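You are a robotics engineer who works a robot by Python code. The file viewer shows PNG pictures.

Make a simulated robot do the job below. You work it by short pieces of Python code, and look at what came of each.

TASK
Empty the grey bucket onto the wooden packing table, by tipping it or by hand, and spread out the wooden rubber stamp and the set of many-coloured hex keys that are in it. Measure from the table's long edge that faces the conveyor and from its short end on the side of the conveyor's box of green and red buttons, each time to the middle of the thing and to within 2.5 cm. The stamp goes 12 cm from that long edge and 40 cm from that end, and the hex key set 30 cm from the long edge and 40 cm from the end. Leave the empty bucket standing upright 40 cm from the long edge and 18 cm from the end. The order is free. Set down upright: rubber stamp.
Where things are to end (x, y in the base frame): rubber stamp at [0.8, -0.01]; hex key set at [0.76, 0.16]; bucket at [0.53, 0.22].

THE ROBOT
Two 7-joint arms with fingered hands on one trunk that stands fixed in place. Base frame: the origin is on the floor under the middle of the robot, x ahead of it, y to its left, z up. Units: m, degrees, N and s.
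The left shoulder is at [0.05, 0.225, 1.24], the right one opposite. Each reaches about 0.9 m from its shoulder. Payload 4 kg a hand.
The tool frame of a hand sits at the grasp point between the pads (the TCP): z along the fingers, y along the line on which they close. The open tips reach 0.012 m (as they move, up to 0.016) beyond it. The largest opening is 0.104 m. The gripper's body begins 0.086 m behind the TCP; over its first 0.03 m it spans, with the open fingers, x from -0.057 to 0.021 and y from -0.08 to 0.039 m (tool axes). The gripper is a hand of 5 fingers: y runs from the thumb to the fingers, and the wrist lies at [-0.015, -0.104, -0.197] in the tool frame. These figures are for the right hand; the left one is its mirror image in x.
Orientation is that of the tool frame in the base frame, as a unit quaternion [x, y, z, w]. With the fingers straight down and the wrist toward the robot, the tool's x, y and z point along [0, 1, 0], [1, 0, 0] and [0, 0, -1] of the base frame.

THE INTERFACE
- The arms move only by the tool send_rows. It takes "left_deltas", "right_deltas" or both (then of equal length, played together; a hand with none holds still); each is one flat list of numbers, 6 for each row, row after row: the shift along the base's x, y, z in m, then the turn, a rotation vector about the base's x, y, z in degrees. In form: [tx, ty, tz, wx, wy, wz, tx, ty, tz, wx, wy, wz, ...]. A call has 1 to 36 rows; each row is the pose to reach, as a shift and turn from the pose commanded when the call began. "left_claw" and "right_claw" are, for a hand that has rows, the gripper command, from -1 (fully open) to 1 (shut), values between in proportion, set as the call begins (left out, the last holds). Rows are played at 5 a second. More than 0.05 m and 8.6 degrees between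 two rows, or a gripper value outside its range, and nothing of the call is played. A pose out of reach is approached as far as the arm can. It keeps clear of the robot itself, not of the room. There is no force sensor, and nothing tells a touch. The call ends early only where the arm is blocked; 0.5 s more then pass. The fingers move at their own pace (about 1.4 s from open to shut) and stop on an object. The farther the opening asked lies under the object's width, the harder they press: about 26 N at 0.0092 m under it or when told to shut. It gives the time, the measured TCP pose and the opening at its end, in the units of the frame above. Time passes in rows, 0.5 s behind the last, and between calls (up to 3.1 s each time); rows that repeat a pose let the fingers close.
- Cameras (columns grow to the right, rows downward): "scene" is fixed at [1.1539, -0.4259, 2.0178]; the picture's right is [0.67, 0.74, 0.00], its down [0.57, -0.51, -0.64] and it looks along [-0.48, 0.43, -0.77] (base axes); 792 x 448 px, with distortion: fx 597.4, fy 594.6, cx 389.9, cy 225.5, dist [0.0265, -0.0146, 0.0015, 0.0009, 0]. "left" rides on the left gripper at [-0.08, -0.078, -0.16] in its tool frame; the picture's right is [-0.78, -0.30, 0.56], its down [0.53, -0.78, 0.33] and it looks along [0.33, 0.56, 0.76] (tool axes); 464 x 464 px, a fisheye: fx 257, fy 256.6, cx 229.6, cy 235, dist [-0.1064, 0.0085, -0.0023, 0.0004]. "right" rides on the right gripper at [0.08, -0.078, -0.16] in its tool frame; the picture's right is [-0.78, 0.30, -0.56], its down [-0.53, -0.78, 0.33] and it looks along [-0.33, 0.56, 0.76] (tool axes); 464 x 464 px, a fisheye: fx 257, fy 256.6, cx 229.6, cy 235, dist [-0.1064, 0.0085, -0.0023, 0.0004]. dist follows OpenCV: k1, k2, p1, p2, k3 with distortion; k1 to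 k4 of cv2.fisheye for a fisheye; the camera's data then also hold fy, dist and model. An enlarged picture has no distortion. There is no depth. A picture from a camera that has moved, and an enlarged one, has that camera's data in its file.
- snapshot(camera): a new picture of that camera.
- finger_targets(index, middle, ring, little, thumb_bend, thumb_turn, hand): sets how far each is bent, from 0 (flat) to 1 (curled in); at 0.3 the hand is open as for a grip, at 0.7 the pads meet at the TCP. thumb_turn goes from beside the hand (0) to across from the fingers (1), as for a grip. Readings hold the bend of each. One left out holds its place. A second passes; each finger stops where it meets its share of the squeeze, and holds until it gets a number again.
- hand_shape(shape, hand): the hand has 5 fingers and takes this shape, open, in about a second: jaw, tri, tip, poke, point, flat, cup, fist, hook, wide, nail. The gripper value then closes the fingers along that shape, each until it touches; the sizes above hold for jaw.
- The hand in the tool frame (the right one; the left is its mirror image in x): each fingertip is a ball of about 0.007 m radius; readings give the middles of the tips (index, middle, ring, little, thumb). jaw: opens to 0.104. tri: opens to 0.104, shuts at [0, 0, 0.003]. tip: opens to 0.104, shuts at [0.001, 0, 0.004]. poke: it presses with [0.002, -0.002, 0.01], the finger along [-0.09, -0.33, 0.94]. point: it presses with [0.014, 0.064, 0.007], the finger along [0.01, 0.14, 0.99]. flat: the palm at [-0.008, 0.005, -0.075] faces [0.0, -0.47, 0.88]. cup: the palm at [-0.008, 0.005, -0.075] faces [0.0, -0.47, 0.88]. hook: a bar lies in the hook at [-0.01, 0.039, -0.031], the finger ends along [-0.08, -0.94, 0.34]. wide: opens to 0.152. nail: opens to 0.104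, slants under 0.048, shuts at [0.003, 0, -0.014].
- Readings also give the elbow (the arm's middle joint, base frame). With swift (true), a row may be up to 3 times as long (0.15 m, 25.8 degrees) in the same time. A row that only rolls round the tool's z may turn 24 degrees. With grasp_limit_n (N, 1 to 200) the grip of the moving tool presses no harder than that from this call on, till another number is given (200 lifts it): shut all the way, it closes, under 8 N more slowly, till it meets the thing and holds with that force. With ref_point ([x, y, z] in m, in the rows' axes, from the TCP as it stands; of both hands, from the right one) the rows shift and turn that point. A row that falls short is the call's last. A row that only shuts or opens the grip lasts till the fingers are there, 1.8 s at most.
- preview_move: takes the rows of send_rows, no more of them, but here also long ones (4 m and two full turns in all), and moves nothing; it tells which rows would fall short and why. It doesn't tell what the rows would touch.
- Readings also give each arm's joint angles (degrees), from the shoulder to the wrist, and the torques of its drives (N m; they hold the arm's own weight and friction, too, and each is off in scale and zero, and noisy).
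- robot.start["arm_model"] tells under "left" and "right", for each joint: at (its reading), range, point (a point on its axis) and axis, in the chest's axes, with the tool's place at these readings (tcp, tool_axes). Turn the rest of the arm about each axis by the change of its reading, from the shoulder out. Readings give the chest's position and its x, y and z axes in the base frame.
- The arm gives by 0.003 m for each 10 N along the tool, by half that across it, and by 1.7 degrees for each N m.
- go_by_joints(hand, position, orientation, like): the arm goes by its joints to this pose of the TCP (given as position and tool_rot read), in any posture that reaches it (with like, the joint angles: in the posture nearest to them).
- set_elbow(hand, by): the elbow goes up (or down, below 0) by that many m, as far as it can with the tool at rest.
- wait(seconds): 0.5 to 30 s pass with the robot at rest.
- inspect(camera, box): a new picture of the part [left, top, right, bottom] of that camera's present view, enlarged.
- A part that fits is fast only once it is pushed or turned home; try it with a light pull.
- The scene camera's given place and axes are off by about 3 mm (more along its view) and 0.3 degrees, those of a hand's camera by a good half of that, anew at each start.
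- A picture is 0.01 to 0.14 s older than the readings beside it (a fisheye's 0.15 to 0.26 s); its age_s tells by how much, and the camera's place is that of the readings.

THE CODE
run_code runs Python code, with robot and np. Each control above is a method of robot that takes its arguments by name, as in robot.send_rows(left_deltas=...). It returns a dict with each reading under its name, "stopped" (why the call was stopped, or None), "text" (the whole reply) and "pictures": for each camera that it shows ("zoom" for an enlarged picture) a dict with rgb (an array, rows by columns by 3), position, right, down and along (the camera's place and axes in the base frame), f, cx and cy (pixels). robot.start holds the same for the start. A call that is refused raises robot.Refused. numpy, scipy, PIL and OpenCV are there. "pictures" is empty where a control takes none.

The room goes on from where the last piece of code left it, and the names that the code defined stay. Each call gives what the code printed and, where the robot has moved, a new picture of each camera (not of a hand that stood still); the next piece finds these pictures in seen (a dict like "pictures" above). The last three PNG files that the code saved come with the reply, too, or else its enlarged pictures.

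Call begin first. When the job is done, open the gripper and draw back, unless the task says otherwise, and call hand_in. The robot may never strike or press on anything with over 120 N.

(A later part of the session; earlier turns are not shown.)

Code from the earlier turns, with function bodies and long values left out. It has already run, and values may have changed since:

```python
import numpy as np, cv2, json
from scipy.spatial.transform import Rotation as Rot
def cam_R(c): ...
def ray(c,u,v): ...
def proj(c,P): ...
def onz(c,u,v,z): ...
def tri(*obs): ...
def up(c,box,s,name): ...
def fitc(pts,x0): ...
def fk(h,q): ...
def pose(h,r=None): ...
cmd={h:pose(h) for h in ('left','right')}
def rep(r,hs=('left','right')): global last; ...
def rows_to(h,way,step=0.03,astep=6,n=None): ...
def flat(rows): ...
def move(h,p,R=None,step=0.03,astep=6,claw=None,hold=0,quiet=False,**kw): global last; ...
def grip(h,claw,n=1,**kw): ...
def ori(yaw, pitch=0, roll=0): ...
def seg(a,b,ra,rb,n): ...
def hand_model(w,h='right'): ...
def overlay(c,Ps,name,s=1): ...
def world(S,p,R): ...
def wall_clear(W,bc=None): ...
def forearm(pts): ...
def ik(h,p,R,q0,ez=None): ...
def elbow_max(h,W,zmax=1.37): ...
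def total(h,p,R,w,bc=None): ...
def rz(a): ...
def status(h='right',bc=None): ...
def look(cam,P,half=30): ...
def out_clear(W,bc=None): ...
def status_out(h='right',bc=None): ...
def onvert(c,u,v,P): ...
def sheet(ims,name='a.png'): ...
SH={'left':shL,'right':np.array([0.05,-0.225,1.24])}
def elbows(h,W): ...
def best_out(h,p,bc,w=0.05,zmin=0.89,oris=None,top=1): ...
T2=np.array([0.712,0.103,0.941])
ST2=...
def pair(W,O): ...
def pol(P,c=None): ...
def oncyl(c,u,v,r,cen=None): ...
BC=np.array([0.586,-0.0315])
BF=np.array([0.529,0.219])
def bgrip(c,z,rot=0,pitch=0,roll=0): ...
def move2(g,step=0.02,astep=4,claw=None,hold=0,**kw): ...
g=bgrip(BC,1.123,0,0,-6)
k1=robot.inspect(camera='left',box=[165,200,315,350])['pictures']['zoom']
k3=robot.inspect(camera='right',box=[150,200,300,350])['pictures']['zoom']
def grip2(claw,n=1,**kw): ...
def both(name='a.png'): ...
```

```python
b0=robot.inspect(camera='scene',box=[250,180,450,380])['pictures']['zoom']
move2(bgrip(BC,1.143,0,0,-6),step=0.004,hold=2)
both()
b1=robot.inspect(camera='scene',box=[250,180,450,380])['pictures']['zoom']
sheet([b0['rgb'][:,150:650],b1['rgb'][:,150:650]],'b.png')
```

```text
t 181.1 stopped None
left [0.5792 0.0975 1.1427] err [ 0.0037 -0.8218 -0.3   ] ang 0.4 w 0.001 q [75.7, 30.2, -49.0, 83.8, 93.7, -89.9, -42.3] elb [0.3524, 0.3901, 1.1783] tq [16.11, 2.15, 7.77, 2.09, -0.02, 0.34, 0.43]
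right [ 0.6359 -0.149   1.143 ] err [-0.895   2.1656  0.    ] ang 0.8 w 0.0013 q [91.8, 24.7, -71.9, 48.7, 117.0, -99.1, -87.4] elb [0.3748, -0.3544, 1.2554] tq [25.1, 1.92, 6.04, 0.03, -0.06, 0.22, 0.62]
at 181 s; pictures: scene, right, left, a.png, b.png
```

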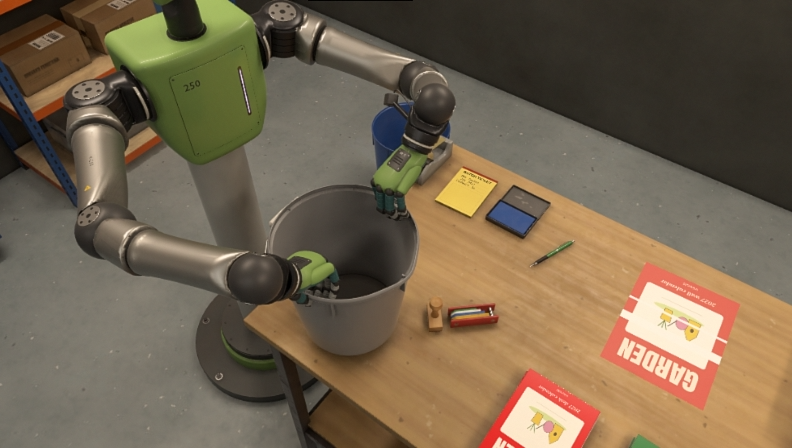

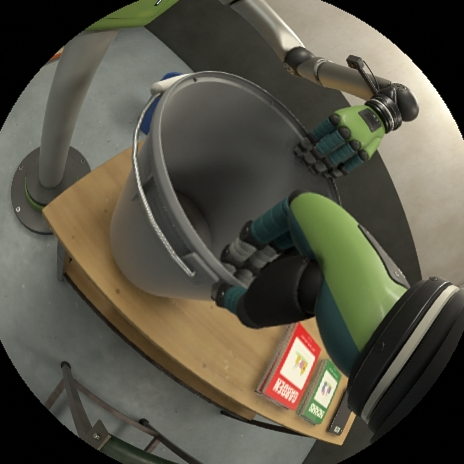

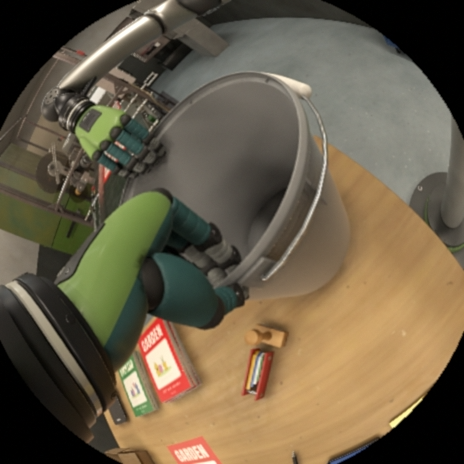

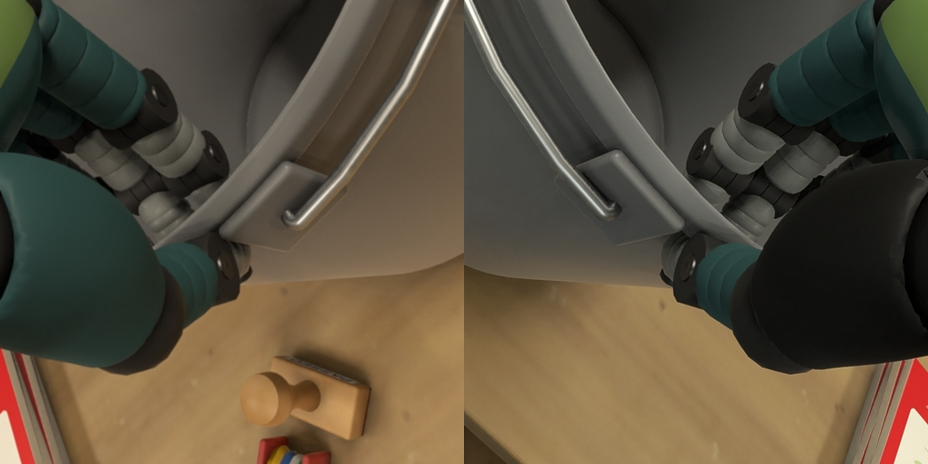

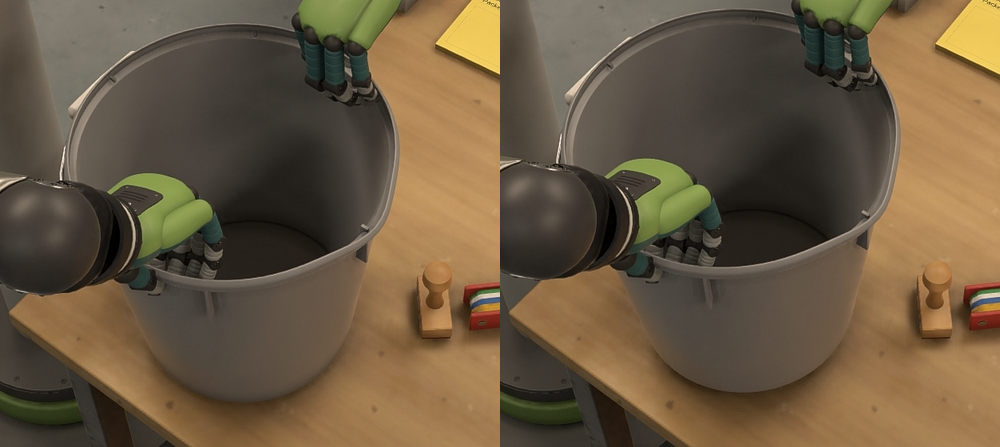

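```python
path=[np.array([0.54,0.03]),np.array([0.522,0.12]),BF]
a={}
for h in ('left','right'):
    rows,_=rows_to(h,[bgrip(c,1.143,0,0,-6)[h] for c in path]+[bgrip(BF,1.123,0,0,-6)[h],bgrip(BF,1.18,0,0,-6)[h]],0.02,4); a[h+'_deltas']=flat(rows)
t=robot.preview_move(**a)['text']; print(t[:100])
if t.startswith('every row') or 'short' not in t:
    for c in path:
        r=move2(bgrip(c,1.143,0,0,-6),step=0.012)
        if r['stopped']: break
    both()
```

```text
every row is in reach
left fingertips at the last pose, as now bent (base frame): [[0.516, 0.343, 1.
t 183.0 stopped None
left [0.5341 0.1595 1.1424] err [ 0.9037 -0.3218 -0.6   ] ang 0.4 w 0.0009 q [70.9, 41.1, -44.3, 95.0, 98.5, -91.7, -41.5] elb [0.3141, 0.4439, 1.1634] tq [14.42, 2.72, 7.29, 1.35, -0.07, -0.09, 0.32]
right [ 0.591  -0.0885  1.1426] err [ 0.205   1.1656 -0.4   ] ang 0.9 w 0.0016 q [90.3, 27.1, -72.1, 66.4, 118.1, -91.2, -74.7] elb [0.3705, -0.3691, 1.2486] tq [23.58, 3.05, 7.17, -0.59, -0.08, 0.07, 0.63]
t 185.1 stopped None
left [0.5141 0.2504 1.1435] err [-1.0963  0.5782  0.5   ] ang 0.5 w 0.0004 q [67.5, 52.3, -40.0, 95.5, 104.8, -94.6, -50.0] elb [0.2636, 0.4937, 1.1675] tq [13.25, 4.71, 7.7, 0.49, -0.21, -0.74, 0.3]
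right [0.5732 0.0003 1.1413] err [ 0.405  -0.0344 -1.7   ] ang 0.8 w 0.0015 q [90.6, 18.8, -73.0, 67.9, 116.2, -85.6, -66.9] elb [0.3874, -0.3204, 1.2489] tq [24.67, 3.43, 7.07, -0.5, -0.38, -0.15, 0.62]
t 187.4 stopped None
left [0.5226 0.3486 1.143 ] err [ 0.4037 -0.2218  0.    ] ang 0.7 w 0.0001 q [67.4, 58.4, -38.2, 84.8, 107.9, -100.5, -63.7] elb [0.235, 0.5178, 1.179] tq [13.01, 5.63, 7.48, 0.96, -0.25, 0.05, 0.46]
right [0.5805 0.1012 1.1411] err [ 0.705   1.8656 -1.9   ] ang 0.7 w 0.001 q [92.2, 4.0, -74.0, 54.8, 114.1, -83.3, -66.2] elb [0.4012, -0.2305, 1.2599] tq [24.21, 3.05, 6.32, -0.34, -0.16, -0.01, 0.59]
at 187 s; pictures: scene, right, left, a.png
```

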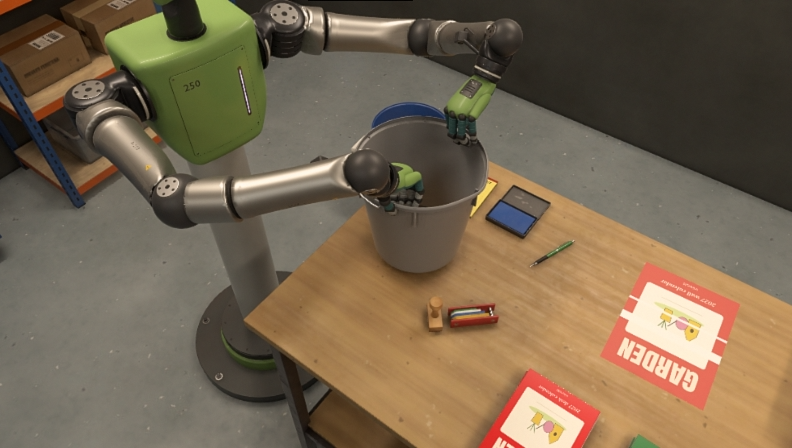

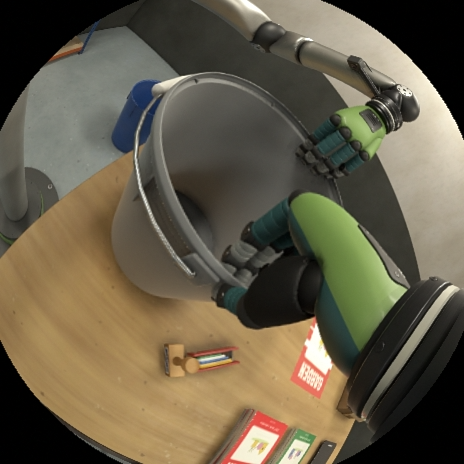

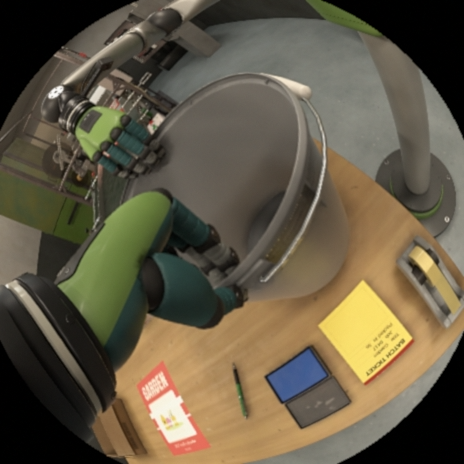

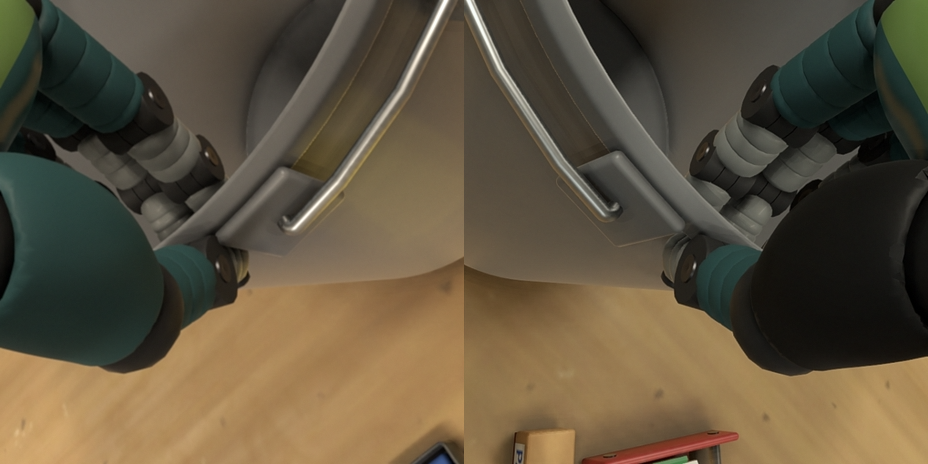

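```python
move2(bgrip(BF,1.129,0,0,-6),step=0.004)
move2(bgrip(BF,1.1225,0,0,-6),step=0.002,hold=1)
grip2(0.6,n=2); grip2(0.0,n=2)
both()
move2(bgrip(BF,1.19,0,0,-6),step=0.012)
```

```text
t 188.9 stopped None
left [0.5219 0.3488 1.1287] err [-0.2963 -0.0218 -0.3   ] ang 0.7 w 0.0002 q [65.4, 59.0, -38.1, 85.5, 107.6, -99.1, -64.6] elb [0.229, 0.5175, 1.1737] tq [12.66, 5.86, 7.24, 0.88, -0.19, 0.04, 0.38]
right [0.5799 0.1013 1.1285] err [ 0.105   1.9656 -0.5   ] ang 0.7 w 0.001 q [90.9, 4.2, -74.2, 55.4, 113.3, -82.4, -66.6] elb [0.4018, -0.2329, 1.2513] tq [24.03, 3.2, 6.53, 0.1, -0.11, 0.12, 0.65]
t 190.0 stopped None
left [0.522  0.3496 1.1231] err [-0.1963  0.7782  0.6   ] ang 0.8 w 0.0002 q [64.6, 59.1, -38.1, 85.7, 107.5, -98.5, -65.1] elb [0.2278, 0.5183, 1.1727] tq [11.37, 5.52, 7.03, 1.38, -0.12, 0.08, 0.41]
right [0.5787 0.1009 1.1236] err [-1.095   1.5656  1.1   ] ang 0.7 w 0.001 q [91.1, 4.6, -75.8, 55.9, 114.5, -81.3, -66.9] elb [0.4009, -0.2369, 1.2503] tq [23.6, 2.4, 5.97, -0.64, -0.21, -0.12, 0.56]
t 191.6 stopped None
left [0.5225 0.3505 1.1222] err [ 0.3037  1.6782 -0.3   ] ang 0.3 w 0.0221 q [64.7, 59.2, -38.3, 85.9, 107.0, -98.4, -64.4] elb [0.2286, 0.5189, 1.1731] tq [11.63, 3.3, 6.85, 1.56, 0.32, 0.76, 0.2]
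right [0.5799 0.0985 1.1231] err [ 0.105  -0.8344  0.6   ] ang 0.0 w 0.0204 q [91.2, 4.7, -76.0, 55.9, 114.3, -81.4, -66.3] elb [0.4009, -0.2369, 1.2503] tq [23.36, -0.48, 6.64, 0.2, 0.34, 0.51, 0.13]
left [0.62, 0.62, 0.62, 0.62, 0.61, 1.0] [[-0.0063, 0.0185, 0.0037], [0.0112, 0.0182, 0.0043], [0.0276, 0.0175, 0.0], [0.0425, 0.0202, -0.0117], [-0.0001, -0.018, 0.0035]]
right [0.62, 0.62, 0.62, 0.62, 0.62, 1.0] [[0.006, 0.0184, 0.0039], [-0.0106, 0.0174, 0.0043], [-0.028, 0.0183, 0.0016], [-0.0423, 0.0201, -0.0121], [0.0003, -0.0186, 0.0032]]
t 192.8 stopped None
left [0.5226 0.3504 1.1223] err [ 0.4037  1.5782 -0.2   ] ang 0.3 w 0.0513 q [64.7, 59.2, -38.3, 85.9, 107.0, -98.4, -64.4] elb [0.2286, 0.5189, 1.1731] tq [11.9, 3.85, 6.82, 1.94, 0.33, 0.62, 0.1]
right [0.5798 0.0987 1.1232] err [ 0.005  -0.6344  0.7   ] ang 0.0 w 0.0516 q [91.2, 4.7, -76.0, 55.9, 114.3, -81.4, -66.4] elb [0.4009, -0.2369, 1.2503] tq [23.02, -0.22, 6.54, 0.28, 0.29, 0.5, 0.14]
left [0.5, 0.5, 0.5, 0.5, 0.5, 1.0] [[-0.0061, 0.0331, 0.0046], [0.01, 0.0329, 0.0039], [0.028, 0.0328, 0.0001], [0.0426, 0.0363, -0.0127], [0.0007, -0.0333, 0.0031]]
right [0.5, 0.49, 0.5, 0.5, 0.51, 1.0] [[0.0059, 0.0335, 0.0041], [-0.0101, 0.0345, 0.0044], [-0.028, 0.0328, 0.001], [-0.042, 0.0362, -0.0122], [-0.0009, -0.034, 0.0032]]
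t 194.4 stopped None
left [0.5213 0.3501 1.1913] err [-0.8963  1.2782  1.3   ] ang 0.3 w 0.0513 q [73.8, 56.0, -37.4, 81.9, 107.5, -106.1, -60.0] elb [0.2524, 0.5114, 1.1991] tq [12.11, 2.22, 6.28, 1.95, 0.25, 0.79, 0.18]
right [0.5802 0.099  1.1889] err [ 0.405  -0.3344 -1.1   ] ang 0.1 w 0.0516 q [96.7, 2.1, -72.3, 50.4, 115.4, -87.4, -65.2] elb [0.3993, -0.2184, 1.2875] tq [23.28, 0.26, 6.1, 0.41, 0.24, 0.59, 0.19]
at 194 s; pictures: scene, right, left, a.png
```

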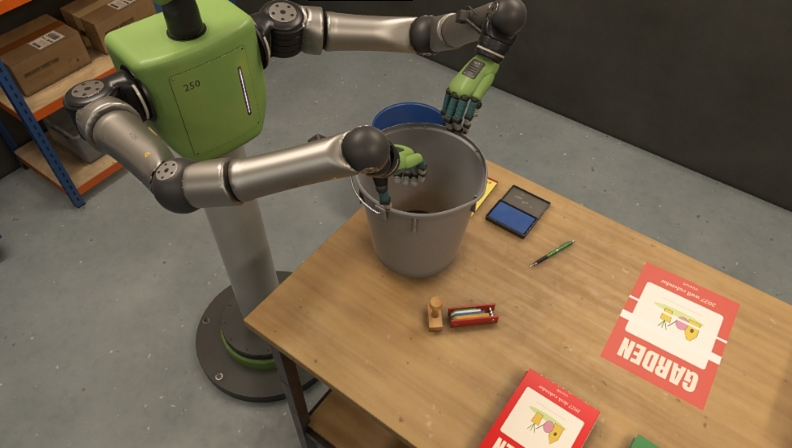

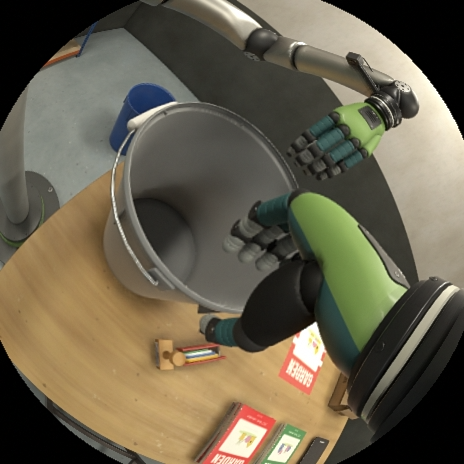

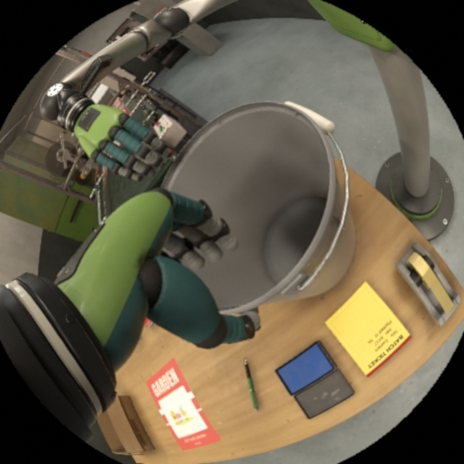

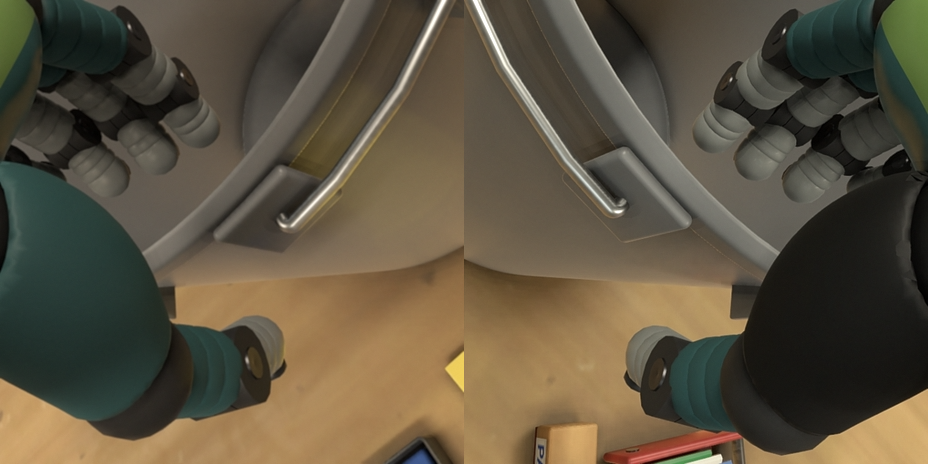

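```python
move2({'left':(np.array([0.58,0.45,1.24]),ori(-60,10,0)),'right':(np.array([0.62,-0.06,1.19]),ori(80,0,-15))},step=0.025,astep=5)
BC=BF.copy()
robot.hand_shape(shape='tri',hand='right'); grip('right',-0.1)
SF=np.array([0.798,-0.013,0.941]); S=hand_model(0.056)
d=rz(-35)@np.array([0,1,0]); HXO=np.array(seg(np.array([0.764,0.166,0.897])-d*0.04,np.array([0.764,0.166,0.897])+d*0.04,0.024,0.024,5))
for pitch,roll in [(-5,-20),(-5,-30),(-8,-25),(-5,20),(-5,30)]:
    for name,p,yaws in (('T2',T2,range(10,111,10)),('SF',SF,range(-20,111,10))):
        res=[]
        for yaw in yaws:
            R=ori(yaw,pitch,roll); W=world(S,p,R); D=np.linalg.norm(W[0,:3]-SH['right'])
            if D<0.672: res.append((round(float(out_clear(W).min()),3),yaw,round(float(D),3),round(float(pair(W,HXO)),3)))
        res.sort(reverse=(name=='T2'),key=(lambda x:x[0]) if name=='T2' else (lambda x:x[2])); print(pitch,roll,name,res[:3])
```

```text
t 196.5 stopped None
left [0.5802 0.4506 1.2405] err [0.2 0.6 0.5] ang 0.2 w 0.0513 q [93.9, 49.9, -49.9, 54.2, 89.1, -110.5, -51.0] elb [0.2872, 0.4826, 1.2682] tq [12.8, 0.33, 4.88, 3.18, 0.15, 0.66, 0.18]
right [ 0.6205 -0.0605  1.1894] err [ 0.5 -0.5 -0.6] ang 0.3 w 0.0516 q [98.3, 31.7, -78.6, 81.9, 101.6, -67.5, -33.6] elb [0.354, -0.3908, 1.2903] tq [21.94, -0.68, 7.95, -0.84, 0.02, 0.79, 0.06]
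t 198.9 stopped None
right [ 0.6205 -0.0606  1.1899] err [ 0.5 -0.6 -0.1] ang 0.2 w 0.0569 q [98.4, 31.7, -78.6, 81.8, 101.6, -67.6, -33.7] elb [0.354, -0.3908, 1.2903] tq [21.48, -0.34, 7.56, -0.94, -0.07, 0.89, 0.14]
bend [0.48, 0.48, 0.95, 0.96, 0.48, 1.0] tips [[0.0089, 0.0361, 0.0034], [-0.0091, 0.0352, 0.004], [-0.0252, -0.0065, -0.0551], [-0.0374, -0.0087, -0.0626], [-0.0002, -0.0352, 0.0028]]
-5 -20 T2 [(0.043, 90, 0.657, 0.019), (0.017, 80, 0.642, 0.017), (-0.005, 70, 0.63, 0.015)]
-5 -20 SF [(0.041, 40, 0.658, 0.113), (0.023, 30, 0.659, 0.12), (0.065, 50, 0.661, 0.106)]
-5 -30 T2 [(0.037, 100, 0.647, 0.024), (0.034, 110, 0.667, 0.027), (0.033, 90, 0.631, 0.021)]
-5 -30 SF [(0.057, 50, 0.645, 0.1), (0.036, 40, 0.648, 0.107), (0.083, 60, 0.648, 0.095)]
-8 -25 T2 [(0.043, 90, 0.644, 0.022), (0.039, 100, 0.663, 0.025), (0.031, 80, 0.628, 0.02)]
-8 -25 SF [(0.042, 40, 0.646, 0.11), (0.066, 50, 0.648, 0.104), (0.025, 30, 0.649, 0.117)]
-5 20 T2 [(0.006, 40, 0.661, 0.011), (-0.011, 30, 0.642, 0.013), (-0.025, 20, 0.627, 0.016)]
-5 20 SF [(0.073, -20, 0.647, 0.108), (0.078, -10, 0.648, 0.114), (0.088, 0, 0.654, 0.119)]
-5 30 T2 [(0.021, 30, 0.652, 0.012), (0.003, 20, 0.631, 0.015), (-0.013, 10, 0.614, 0.019)]
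-5 30 SF [(0.088, -20, 0.634, 0.108), (0.099, -10, 0.64, 0.113), (0.114, 0, 0.652, 0.118)]
at 199 s; pictures: scene, right, left
```

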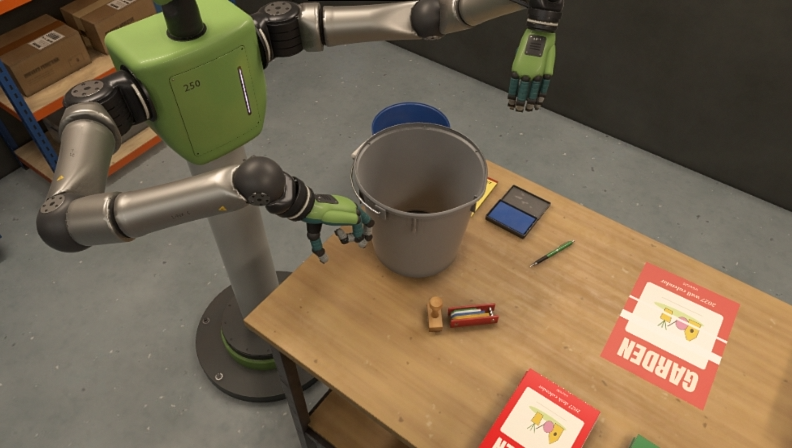

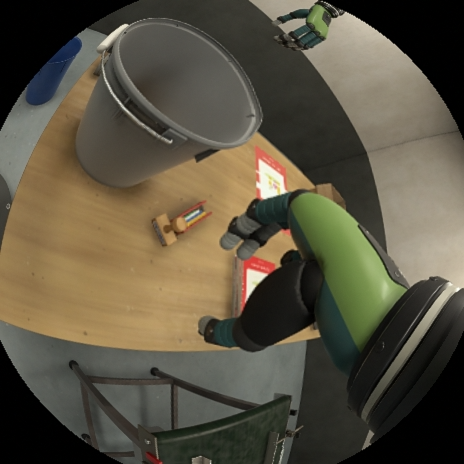

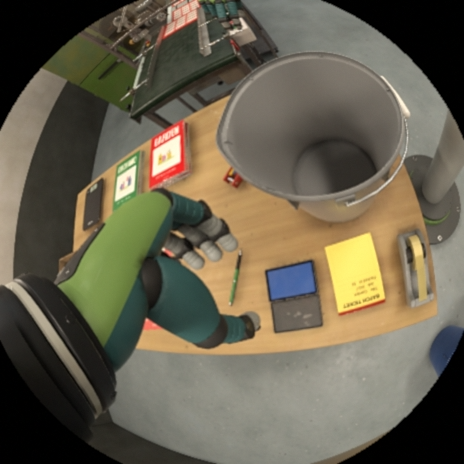

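```python
RR=ori(93,-5,-23)
way=[([0.68,-0.03,1.06],RR),([0.712,0.07,0.995],RR),([0.712,0.102,0.985],RR)]
rows,end=rows_to('right',way+[(T2,RR)],step=0.025)
p0,Rr=cmd['right']
Ws=[world(S,p0+r[:3],Rot.from_rotvec(r[3:],degrees=True).as_matrix()@Rr) for r in rows]
print(np.array([out_clear(W).min() for W in Ws]).round(3)); print(np.array([pair(W,ST2) for W in Ws]).round(3))
print(robot.preview_move(right_deltas=flat(rows))['text'][:100])
move('right',*way[0],step=0.025); status_out()
m1=look('right',np.array([0.712,0.103,0.93]),40)
print(proj(m1,[0.712,0.103,0.951]))
m2=look('scene',np.array([0.712,0.103,0.93]),40)
```

```text
[0.098 0.086 0.074 0.068 0.066 0.067 0.054 0.044 0.04  0.036 0.031 0.024
 0.02  0.034 0.043]
[0.236 0.213 0.191 0.169 0.147 0.126 0.103 0.079 0.056 0.035 0.018 0.018
 0.023 0.013 0.011]
every row is in reach
right fingertips at the last pose, as now bent (base frame): [[0.702, 0.139, 0
t 200.6 stopped None
right [ 0.68   -0.0302  1.0604] err [ 0.  -0.2  0.4] ang 0.2 w 0.0574 q [81.9, 25.8, -75.8, 69.5, 103.3, -56.3, -65.6] elb [0.3719, -0.3589, 1.1997] tq [22.63, 0.65, 7.35, 1.56, 0.04, 0.86, 0.21]
clear hand 0.067 [ 0.01    0.0521 -0.034   0.01  ] fore 0.215
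[[308.0915 226.9684]]
at 201 s; pictures: scene, right, 334_zoom.png, 336_zoom.png
```

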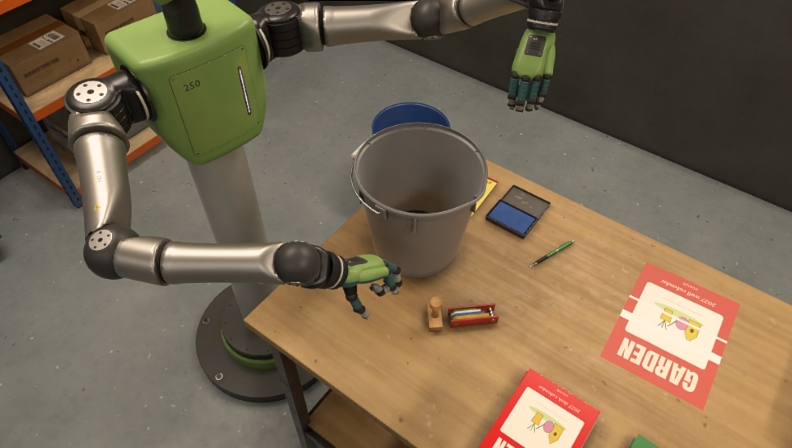

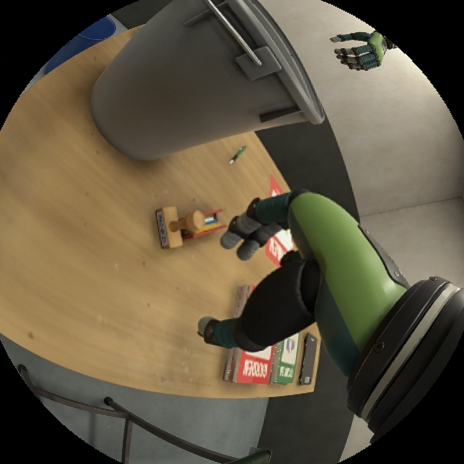

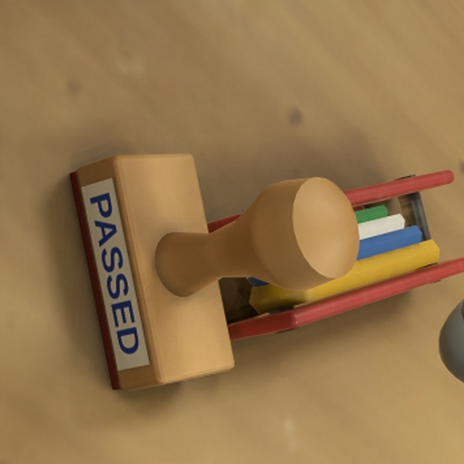

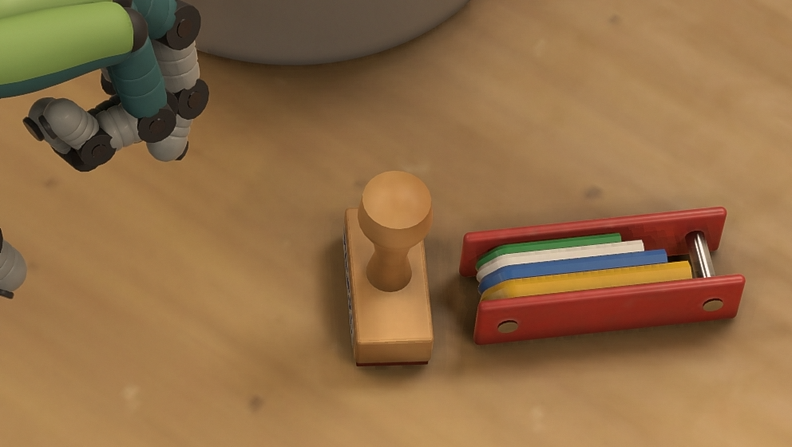

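```python
print(tri((m1,324,228),(m2,396,201)))
print(tri((m1,234,366),(m2,432,341)),tri((m1,157,383),(m2,357,343)),tri((m1,116,155),(m2,347,210)))
print('base mid',np.mean([onz(m1,u,v,0.902) for u,v in [(116,155),(191,154),(234,366),(157,383)]],0))
move('right',[0.712,0.06,0.995],RR,step=0.025,quiet=True); status_out()
move('right',[0.712,0.101,0.982],RR,step=0.012); status_out()
m3=look('right',np.array([0.712,0.103,0.93]),55)
print(proj(m3,[0.712,0.103,0.953]))
```

```text
(array([0.7128, 0.0995, 0.9561]), [0.002, 0.002])
(array([0.7454, 0.0912, 0.9042]), [0.0021, 0.0021]) (array([0.7268, 0.0693, 0.903 ]), [0.0016, 0.0016]) (array([0.6809, 0.1086, 0.9033]), [0.0023, 0.0023])
base mid [0.7139 0.1037 0.902 ]
clear hand 0.037 [ 0.007  0.018 -0.074  0.015] fore 0.120
t 203.3 stopped None
right [0.7113 0.1008 0.9818] err [-0.7 -0.2 -0.2] ang 0.3 w 0.0574 q [77.5, 2.3, -76.8, 43.4, 100.4, -50.2, -72.4] elb [0.3919, -0.2198, 1.1718] tq [24.18, -1.25, 5.9, 1.47, 0.12, 0.79, 0.25]
clear hand 0.022 [ 0.0059  0.0023 -0.086   0.0155] fore 0.082
[[336.5759 199.3112]]
at 203 s; pictures: scene, right, 341_zoom.png
```

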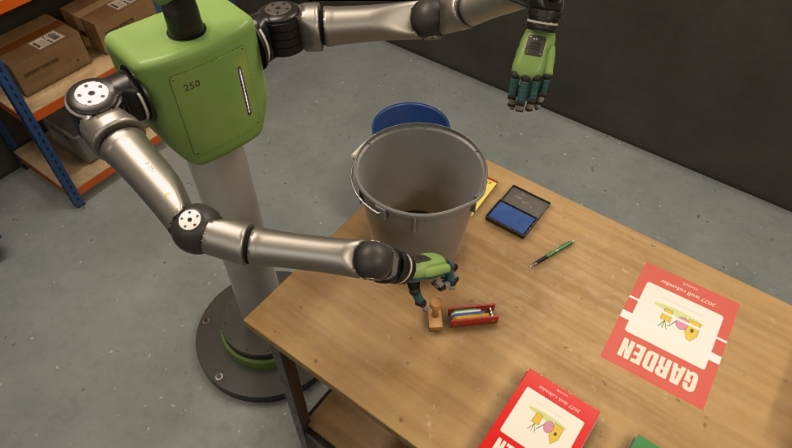

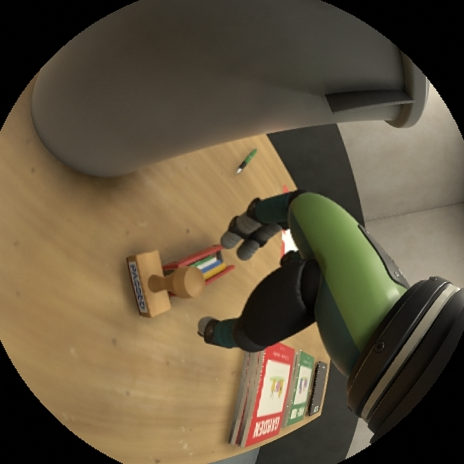

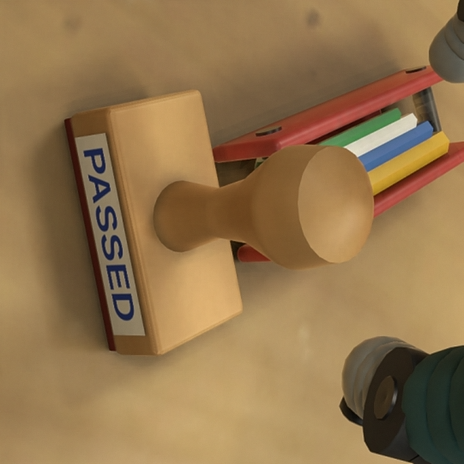

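```python
print(tri((m1,324,228),(m3,334,204)),onz(m3,334,204,0.953),np.mean([onz(m3,u,v,0.902) for u,v in [(108,110),(200,92),(242,312),(160,353)]],0))
move('right',[0.712,0.102,0.941],RR,step=0.01); status_out()
grip('right',0.4,grasp_limit_n=6)
m4=robot.inspect(camera='right',box=[150,220,280,350])['pictures']['zoom']
m5=look('scene',np.array([0.712,0.103,0.93]),40)
```

```text
(array([0.7116, 0.1012, 0.9554]), [0.0015, 0.0015]) [0.7119 0.1016 0.953 ] [0.7114 0.1014 0.902 ]
t 204.7 stopped None
right [0.7117 0.1028 0.9414] err [-0.3  0.8  0.4] ang 0.3 w 0.0574 q [74.7, 0.8, -78.3, 39.9, 102.4, -47.5, -76.8] elb [0.3896, -0.2113, 1.153] tq [23.86, -1.74, 5.64, 1.13, 0.1, 0.8, 0.06]
clear hand 0.043 [ 0.01    0.042  -0.046   0.0103] fore 0.073
t 206.3 stopped None
right [0.7117 0.1027 0.9409] err [-0.3  0.7 -0.1] ang 0.3 w 0.03 q [74.7, 0.8, -78.2, 39.9, 102.4, -47.5, -76.8] elb [0.3876, -0.2076, 1.1495] tq [24.8, -1.07, 5.6, 1.72, 0.17, 0.65, 0.18]
bend [0.59, 0.6, 0.96, 0.97, 0.59, 1.0] tips [[0.0095, 0.0218, 0.0038], [-0.0089, 0.0215, 0.004], [-0.025, -0.0068, -0.0562], [-0.0359, -0.0083, -0.0632], [0.0, -0.0213, 0.0012]]
at 206 s; pictures: scene, right, 345_zoom.png, 347_zoom.png
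```

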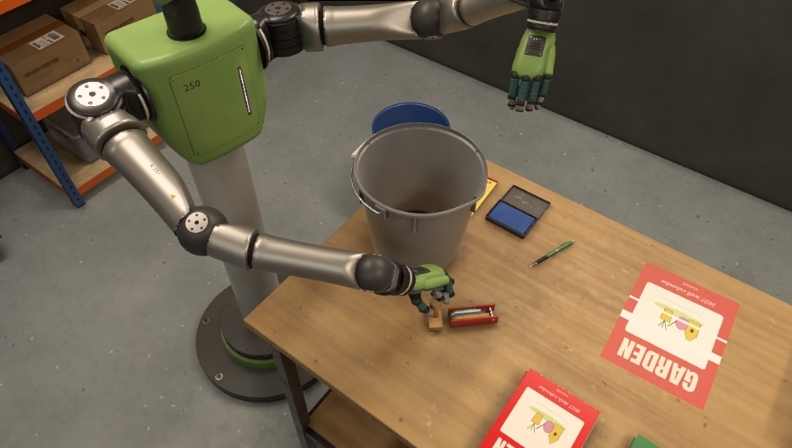

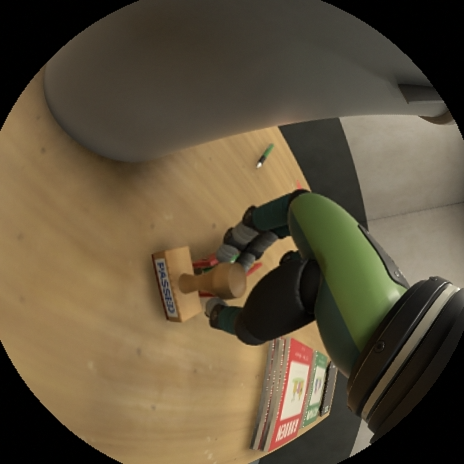

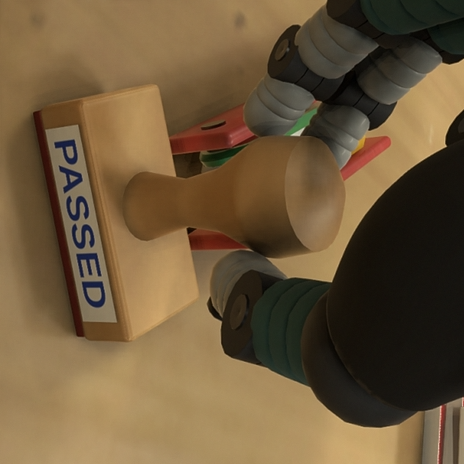

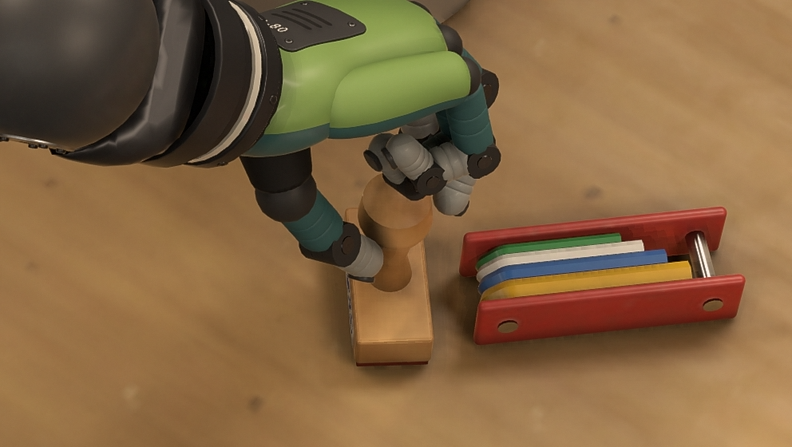

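```python
grip('right',1.0,n=3,grasp_limit_n=6)
m4=robot.inspect(camera='right',box=[140,220,270,350])['pictures']['zoom']
move('right',[0.711,0.098,0.965],RR,step=0.006); status_out()
m5=robot.inspect(camera='right',box=[140,220,270,350])['pictures']['zoom']
sheet([m4['rgb'],m5['rgb']])
```

```text
t 208.0 stopped None
right [0.7117 0.1027 0.9409] err [-0.3  0.7 -0.1] ang 0.3 w 0.0157 q [74.7, 0.8, -78.2, 39.8, 102.4, -47.5, -76.9] elb [0.3876, -0.2076, 1.1495] tq [24.64, -1.9, 5.73, 1.29, 0.17, 0.65, 0.22]
bend [0.66, 0.67, 1.0, 1.0, 0.65, 1.0] tips [[0.0085, 0.0132, 0.0031], [-0.0092, 0.012, 0.0039], [-0.0249, -0.0068, -0.0623], [-0.0356, -0.007, -0.0678], [-0.0005, -0.0114, 0.0024]]
t 209.5 stopped None
right [0.7108 0.0979 0.9652] err [-0.2 -0.1  0.2] ang 0.3 w 0.0001 q [76.5, 2.6, -77.9, 43.1, 101.6, -48.9, -73.9] elb [0.39, -0.2201, 1.1616] tq [24.34, -1.76, 5.78, 1.29, 0.18, 0.78, 0.18]
clear hand 0.034 [ 0.0059  0.0023 -0.086   0.0155] fore 0.080
at 210 s; pictures: scene, right, a.png
```

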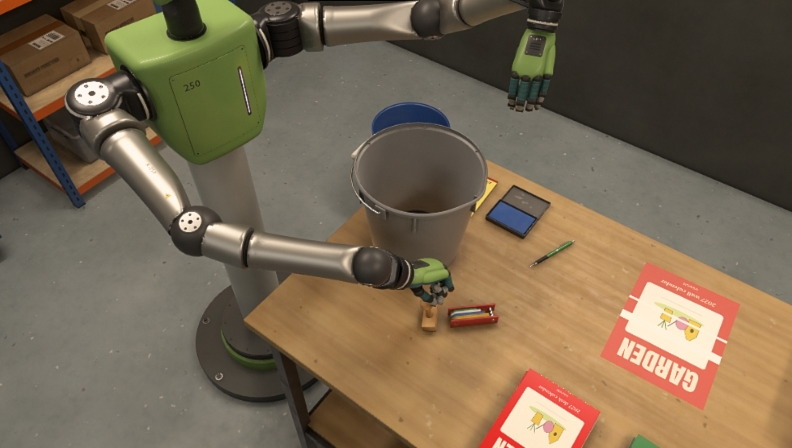

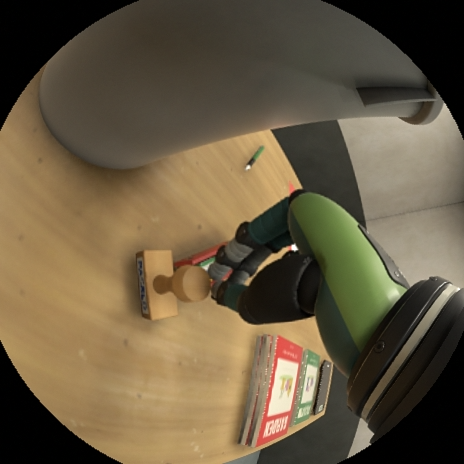

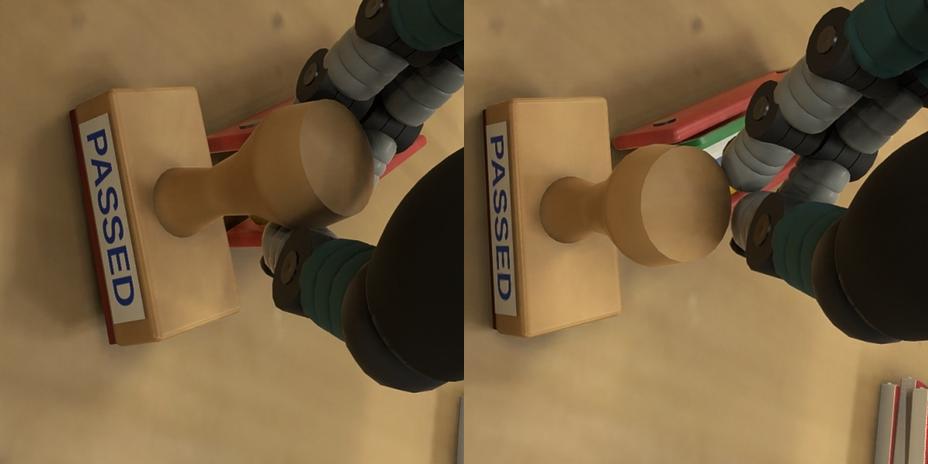

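```python
move('right',[0.712,0.094,0.982],RR,step=0.008,quiet=True)
grip('right',-0.1); status_out()
m6=look('right',np.array([0.702,0.098,0.93]),55); m7=look('scene',np.array([0.712,0.103,0.93]),40)
```

```text
t 212.1 stopped None
right [0.7126 0.0938 0.9827] err [ 0.6 -0.2  0.7] ang 0.3 w 0.0573 q [77.7, 3.5, -77.5, 44.6, 101.2, -50.1, -72.5] elb [0.3926, -0.2244, 1.17] tq [24.34, -1.18, 5.53, 1.62, 0.16, 0.79, 0.18]
bend [0.48, 0.48, 0.95, 0.96, 0.48, 1.0] tips [[0.0089, 0.0357, 0.0038], [-0.0084, 0.0364, 0.0033], [-0.0246, -0.0075, -0.0546], [-0.0364, -0.0087, -0.0623], [0.0005, -0.0361, 0.0033]]
clear hand 0.026 [ 0.007  0.018 -0.074  0.015] fore 0.087
at 212 s; pictures: scene, right, 357_zoom.png, 359_zoom.png
```

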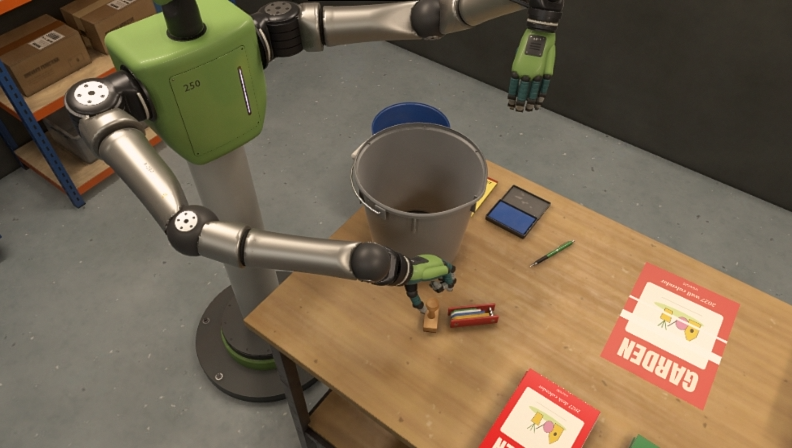

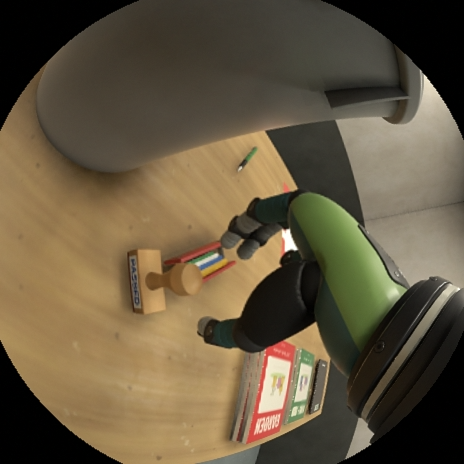

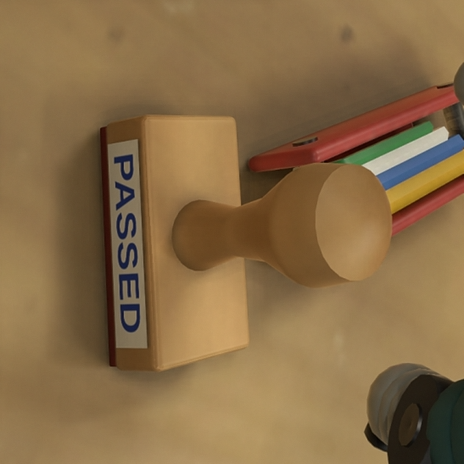

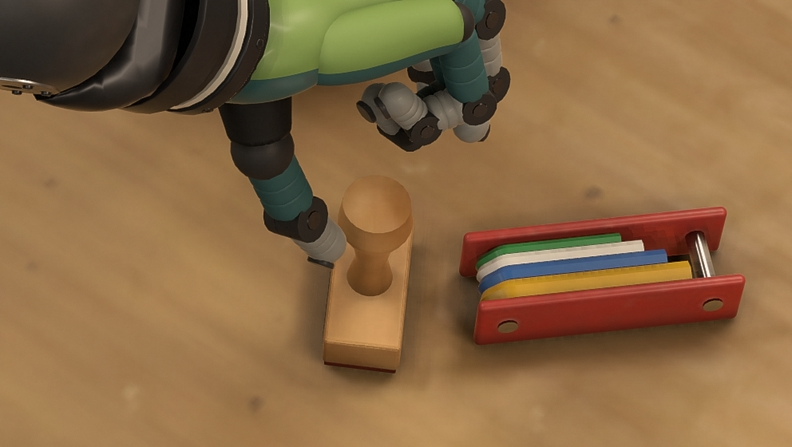

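```python
for c,px in ((m6,[(145,115),(235,117),(249,346),(159,370)]),(m3,[(108,110),(200,92),(242,312),(160,353)])):
  for z in (0.896,0.900,0.904):
    Q=np.array([onz(c,u,v,z) for u,v in px]); print(z,Q.mean(0),[round(float(np.linalg.norm(Q[i]-Q[(i+1)%4])),4) for i in range(4)])
print(tri((m6,353,222),(m7,376,204)))
def draw_stamp(c,xy,prof,name=None):
    im=cv2.resize(np.ascontiguousarray(c['rgb']),None,fx=2,fy=2)
    for z,r in prof:
        a=np.linspace(0,2*np.pi,60); uv=(proj(c,np.c_[xy[0]+r*np.cos(a),xy[1]+r*np.sin(a),np.full(60,z)])+.5)*2
        cv2.polylines(im,[uv.astype(np.int32)],True,(0,255,255),1)
    return im
Q=np.array([onz(m6,u,v,0.902) for u,v in [(145,115),(235,117),(249,346),(159,370)]]); xy=Q.mean(0)[:2]; print(xy,onvert(m6,353,222,Q.mean(0)))
prof=[(0.902,0.009),(0.921,0.0065),(0.943,0.014),(0.954,0.013)]
sheet([draw_stamp(m6,xy,prof),draw_stamp(m7,xy,prof)[:,500:1100]])
```

```text
0.896 [0.7117 0.0996 0.896 ] [0.03, 0.0634, 0.0294, 0.0636]
0.9 [0.7091 0.0975 0.9   ] [0.0293, 0.0621, 0.0288, 0.0623]
0.904 [0.7065 0.0955 0.904 ] [0.0287, 0.0608, 0.0282, 0.061]
0.896 [0.7154 0.1045 0.896 ] [0.0301, 0.062, 0.0285, 0.0621]
0.9 [0.7127 0.1025 0.9   ] [0.0295, 0.0607, 0.0279, 0.0609]
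0.904 [0.71   0.1004 0.904 ] [0.0289, 0.0594, 0.0273, 0.0596]
(array([0.7081, 0.0944, 0.9534]), [0.002, 0.002])
[0.7078 0.0965] [0.708  0.0963 0.9542]
at 212 s; pictures: a.png
```

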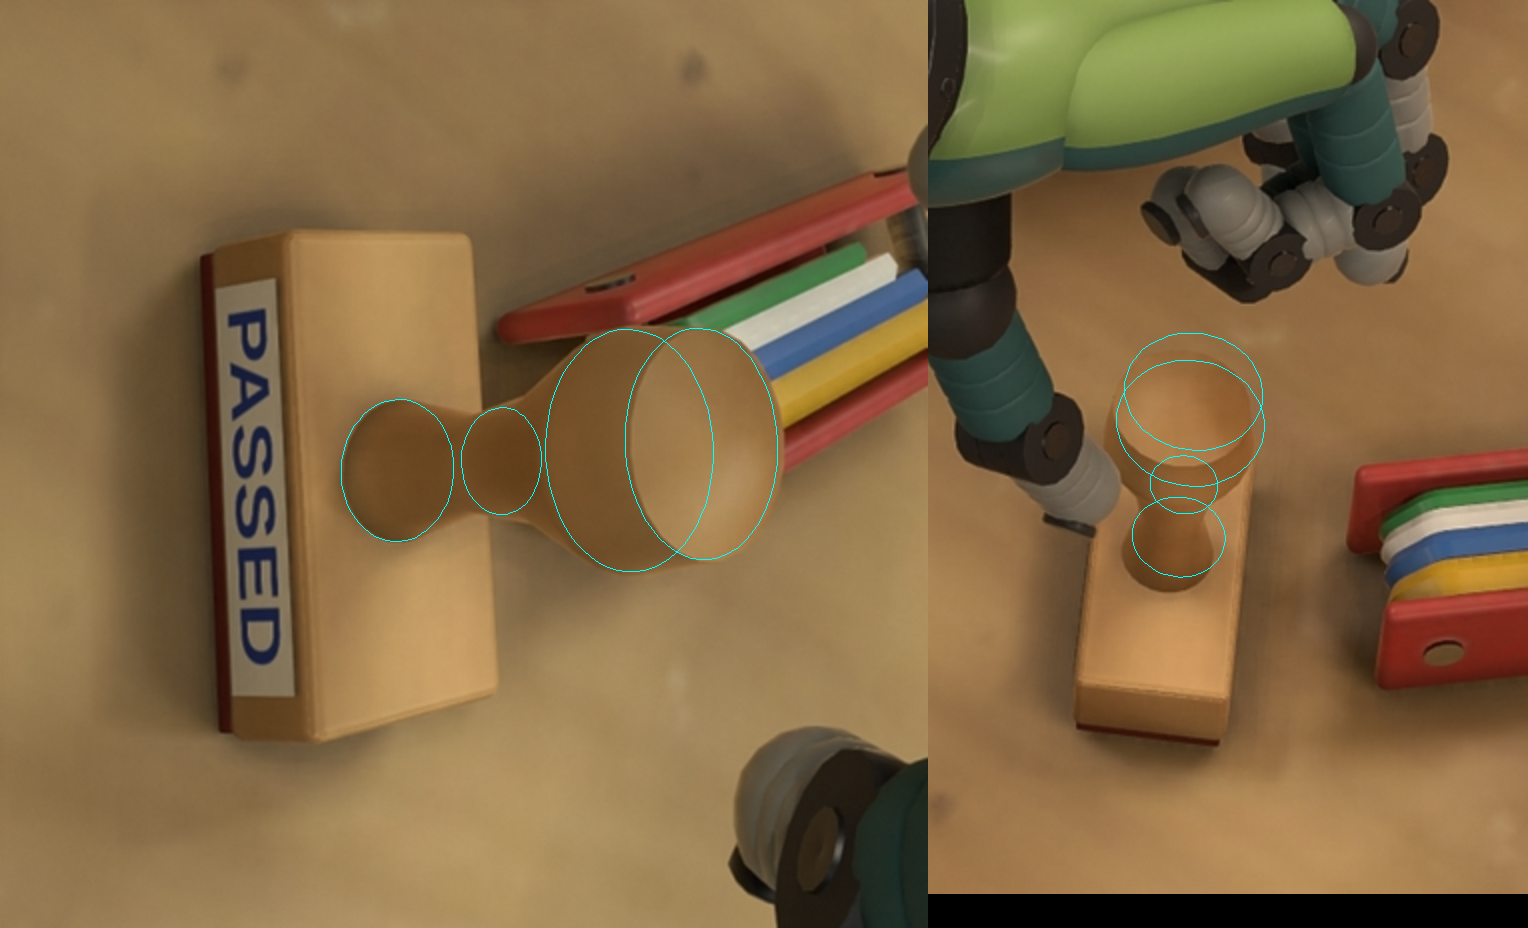

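```python
RR=ori(89,-4,-17)
P=np.array([0.7068,0.0958,0.9468])-RR@np.array([0,0,0.0033]); print(P)
W=world(S,P,RR); print(out_clear(W).min(),out_clear(world(S,P+[0,0,0.02],RR)).min(),np.linalg.norm(W[0,:3]-SH['right']),[np.linalg.norm(world(S,SF+[0,0,0.009],ori(y,-4,-17))[0,:3]-SH['right']).round(3) for y in (30,40,50)],[out_clear(world(S,SF+[0,0,0.009],ori(y,-4,-17))).min().round(3) for y in (30,40,50)])
move('right',P+[0,0,0.024],RR,step=0.008,astep=2); status_out()
move('right',P,RR,step=0.008); status_out()
grip('right',0.36,grasp_limit_n=5)
m4=robot.inspect(camera='right',box=[150,220,280,350])['pictures']['zoom']
m5=look('scene',np.array([0.712,0.103,0.93]),40)
```

```text
[0.7058 0.0956 0.9499]
0.041773931310810156 0.029018607619637267 0.6542359909314944 [np.float64(0.662), np.float64(0.662), np.float64(0.666)] [np.float64(0.027), np.float64(0.045), np.float64(0.068)]
t 213.3 stopped None
right [0.7068 0.0956 0.9738] err [ 0.9663  0.0134 -0.1481] ang 0.2 w 0.0573 q [78.3, 1.5, -78.3, 41.4, 101.1, -52.4, -66.4] elb [0.3949, -0.2154, 1.1725] tq [24.64, -1.03, 5.46, 1.59, 0.13, 0.8, 0.05]
clear hand 0.027 [ 0.0059  0.0023 -0.086   0.0155] fore 0.082
t 214.5 stopped None
right [0.7059 0.0953 0.9491] err [ 0.0663 -0.2866 -0.8481] ang 0.4 w 0.0573 q [76.0, 0.6, -77.7, 39.4, 100.6, -51.2, -68.8] elb [0.3914, -0.2065, 1.1583] tq [23.78, -1.78, 5.59, 1.43, 0.15, 0.78, 0.15]
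clear hand 0.043 [ 0.0048 -0.0135 -0.098   0.016 ] fore 0.077
t 216.0 stopped None
right [0.7058 0.0953 0.9492] err [-0.0337 -0.2866 -0.7481] ang 0.4 w 0.0342 q [76.0, 0.6, -77.8, 39.4, 100.6, -51.2, -68.7] elb [0.3914, -0.2065, 1.1583] tq [24.28, -1.55, 5.24, 1.29, 0.18, 0.67, 0.14]
bend [0.57, 0.57, 0.95, 0.96, 0.57, 1.0] tips [[0.009, 0.0245, 0.0033], [-0.0092, 0.0244, 0.0038], [-0.0246, -0.0075, -0.0546], [-0.0357, -0.008, -0.0625], [-0.0005, -0.0251, 0.0024]]
at 216 s; pictures: scene, right, 364_zoom.png, 366_zoom.png
```

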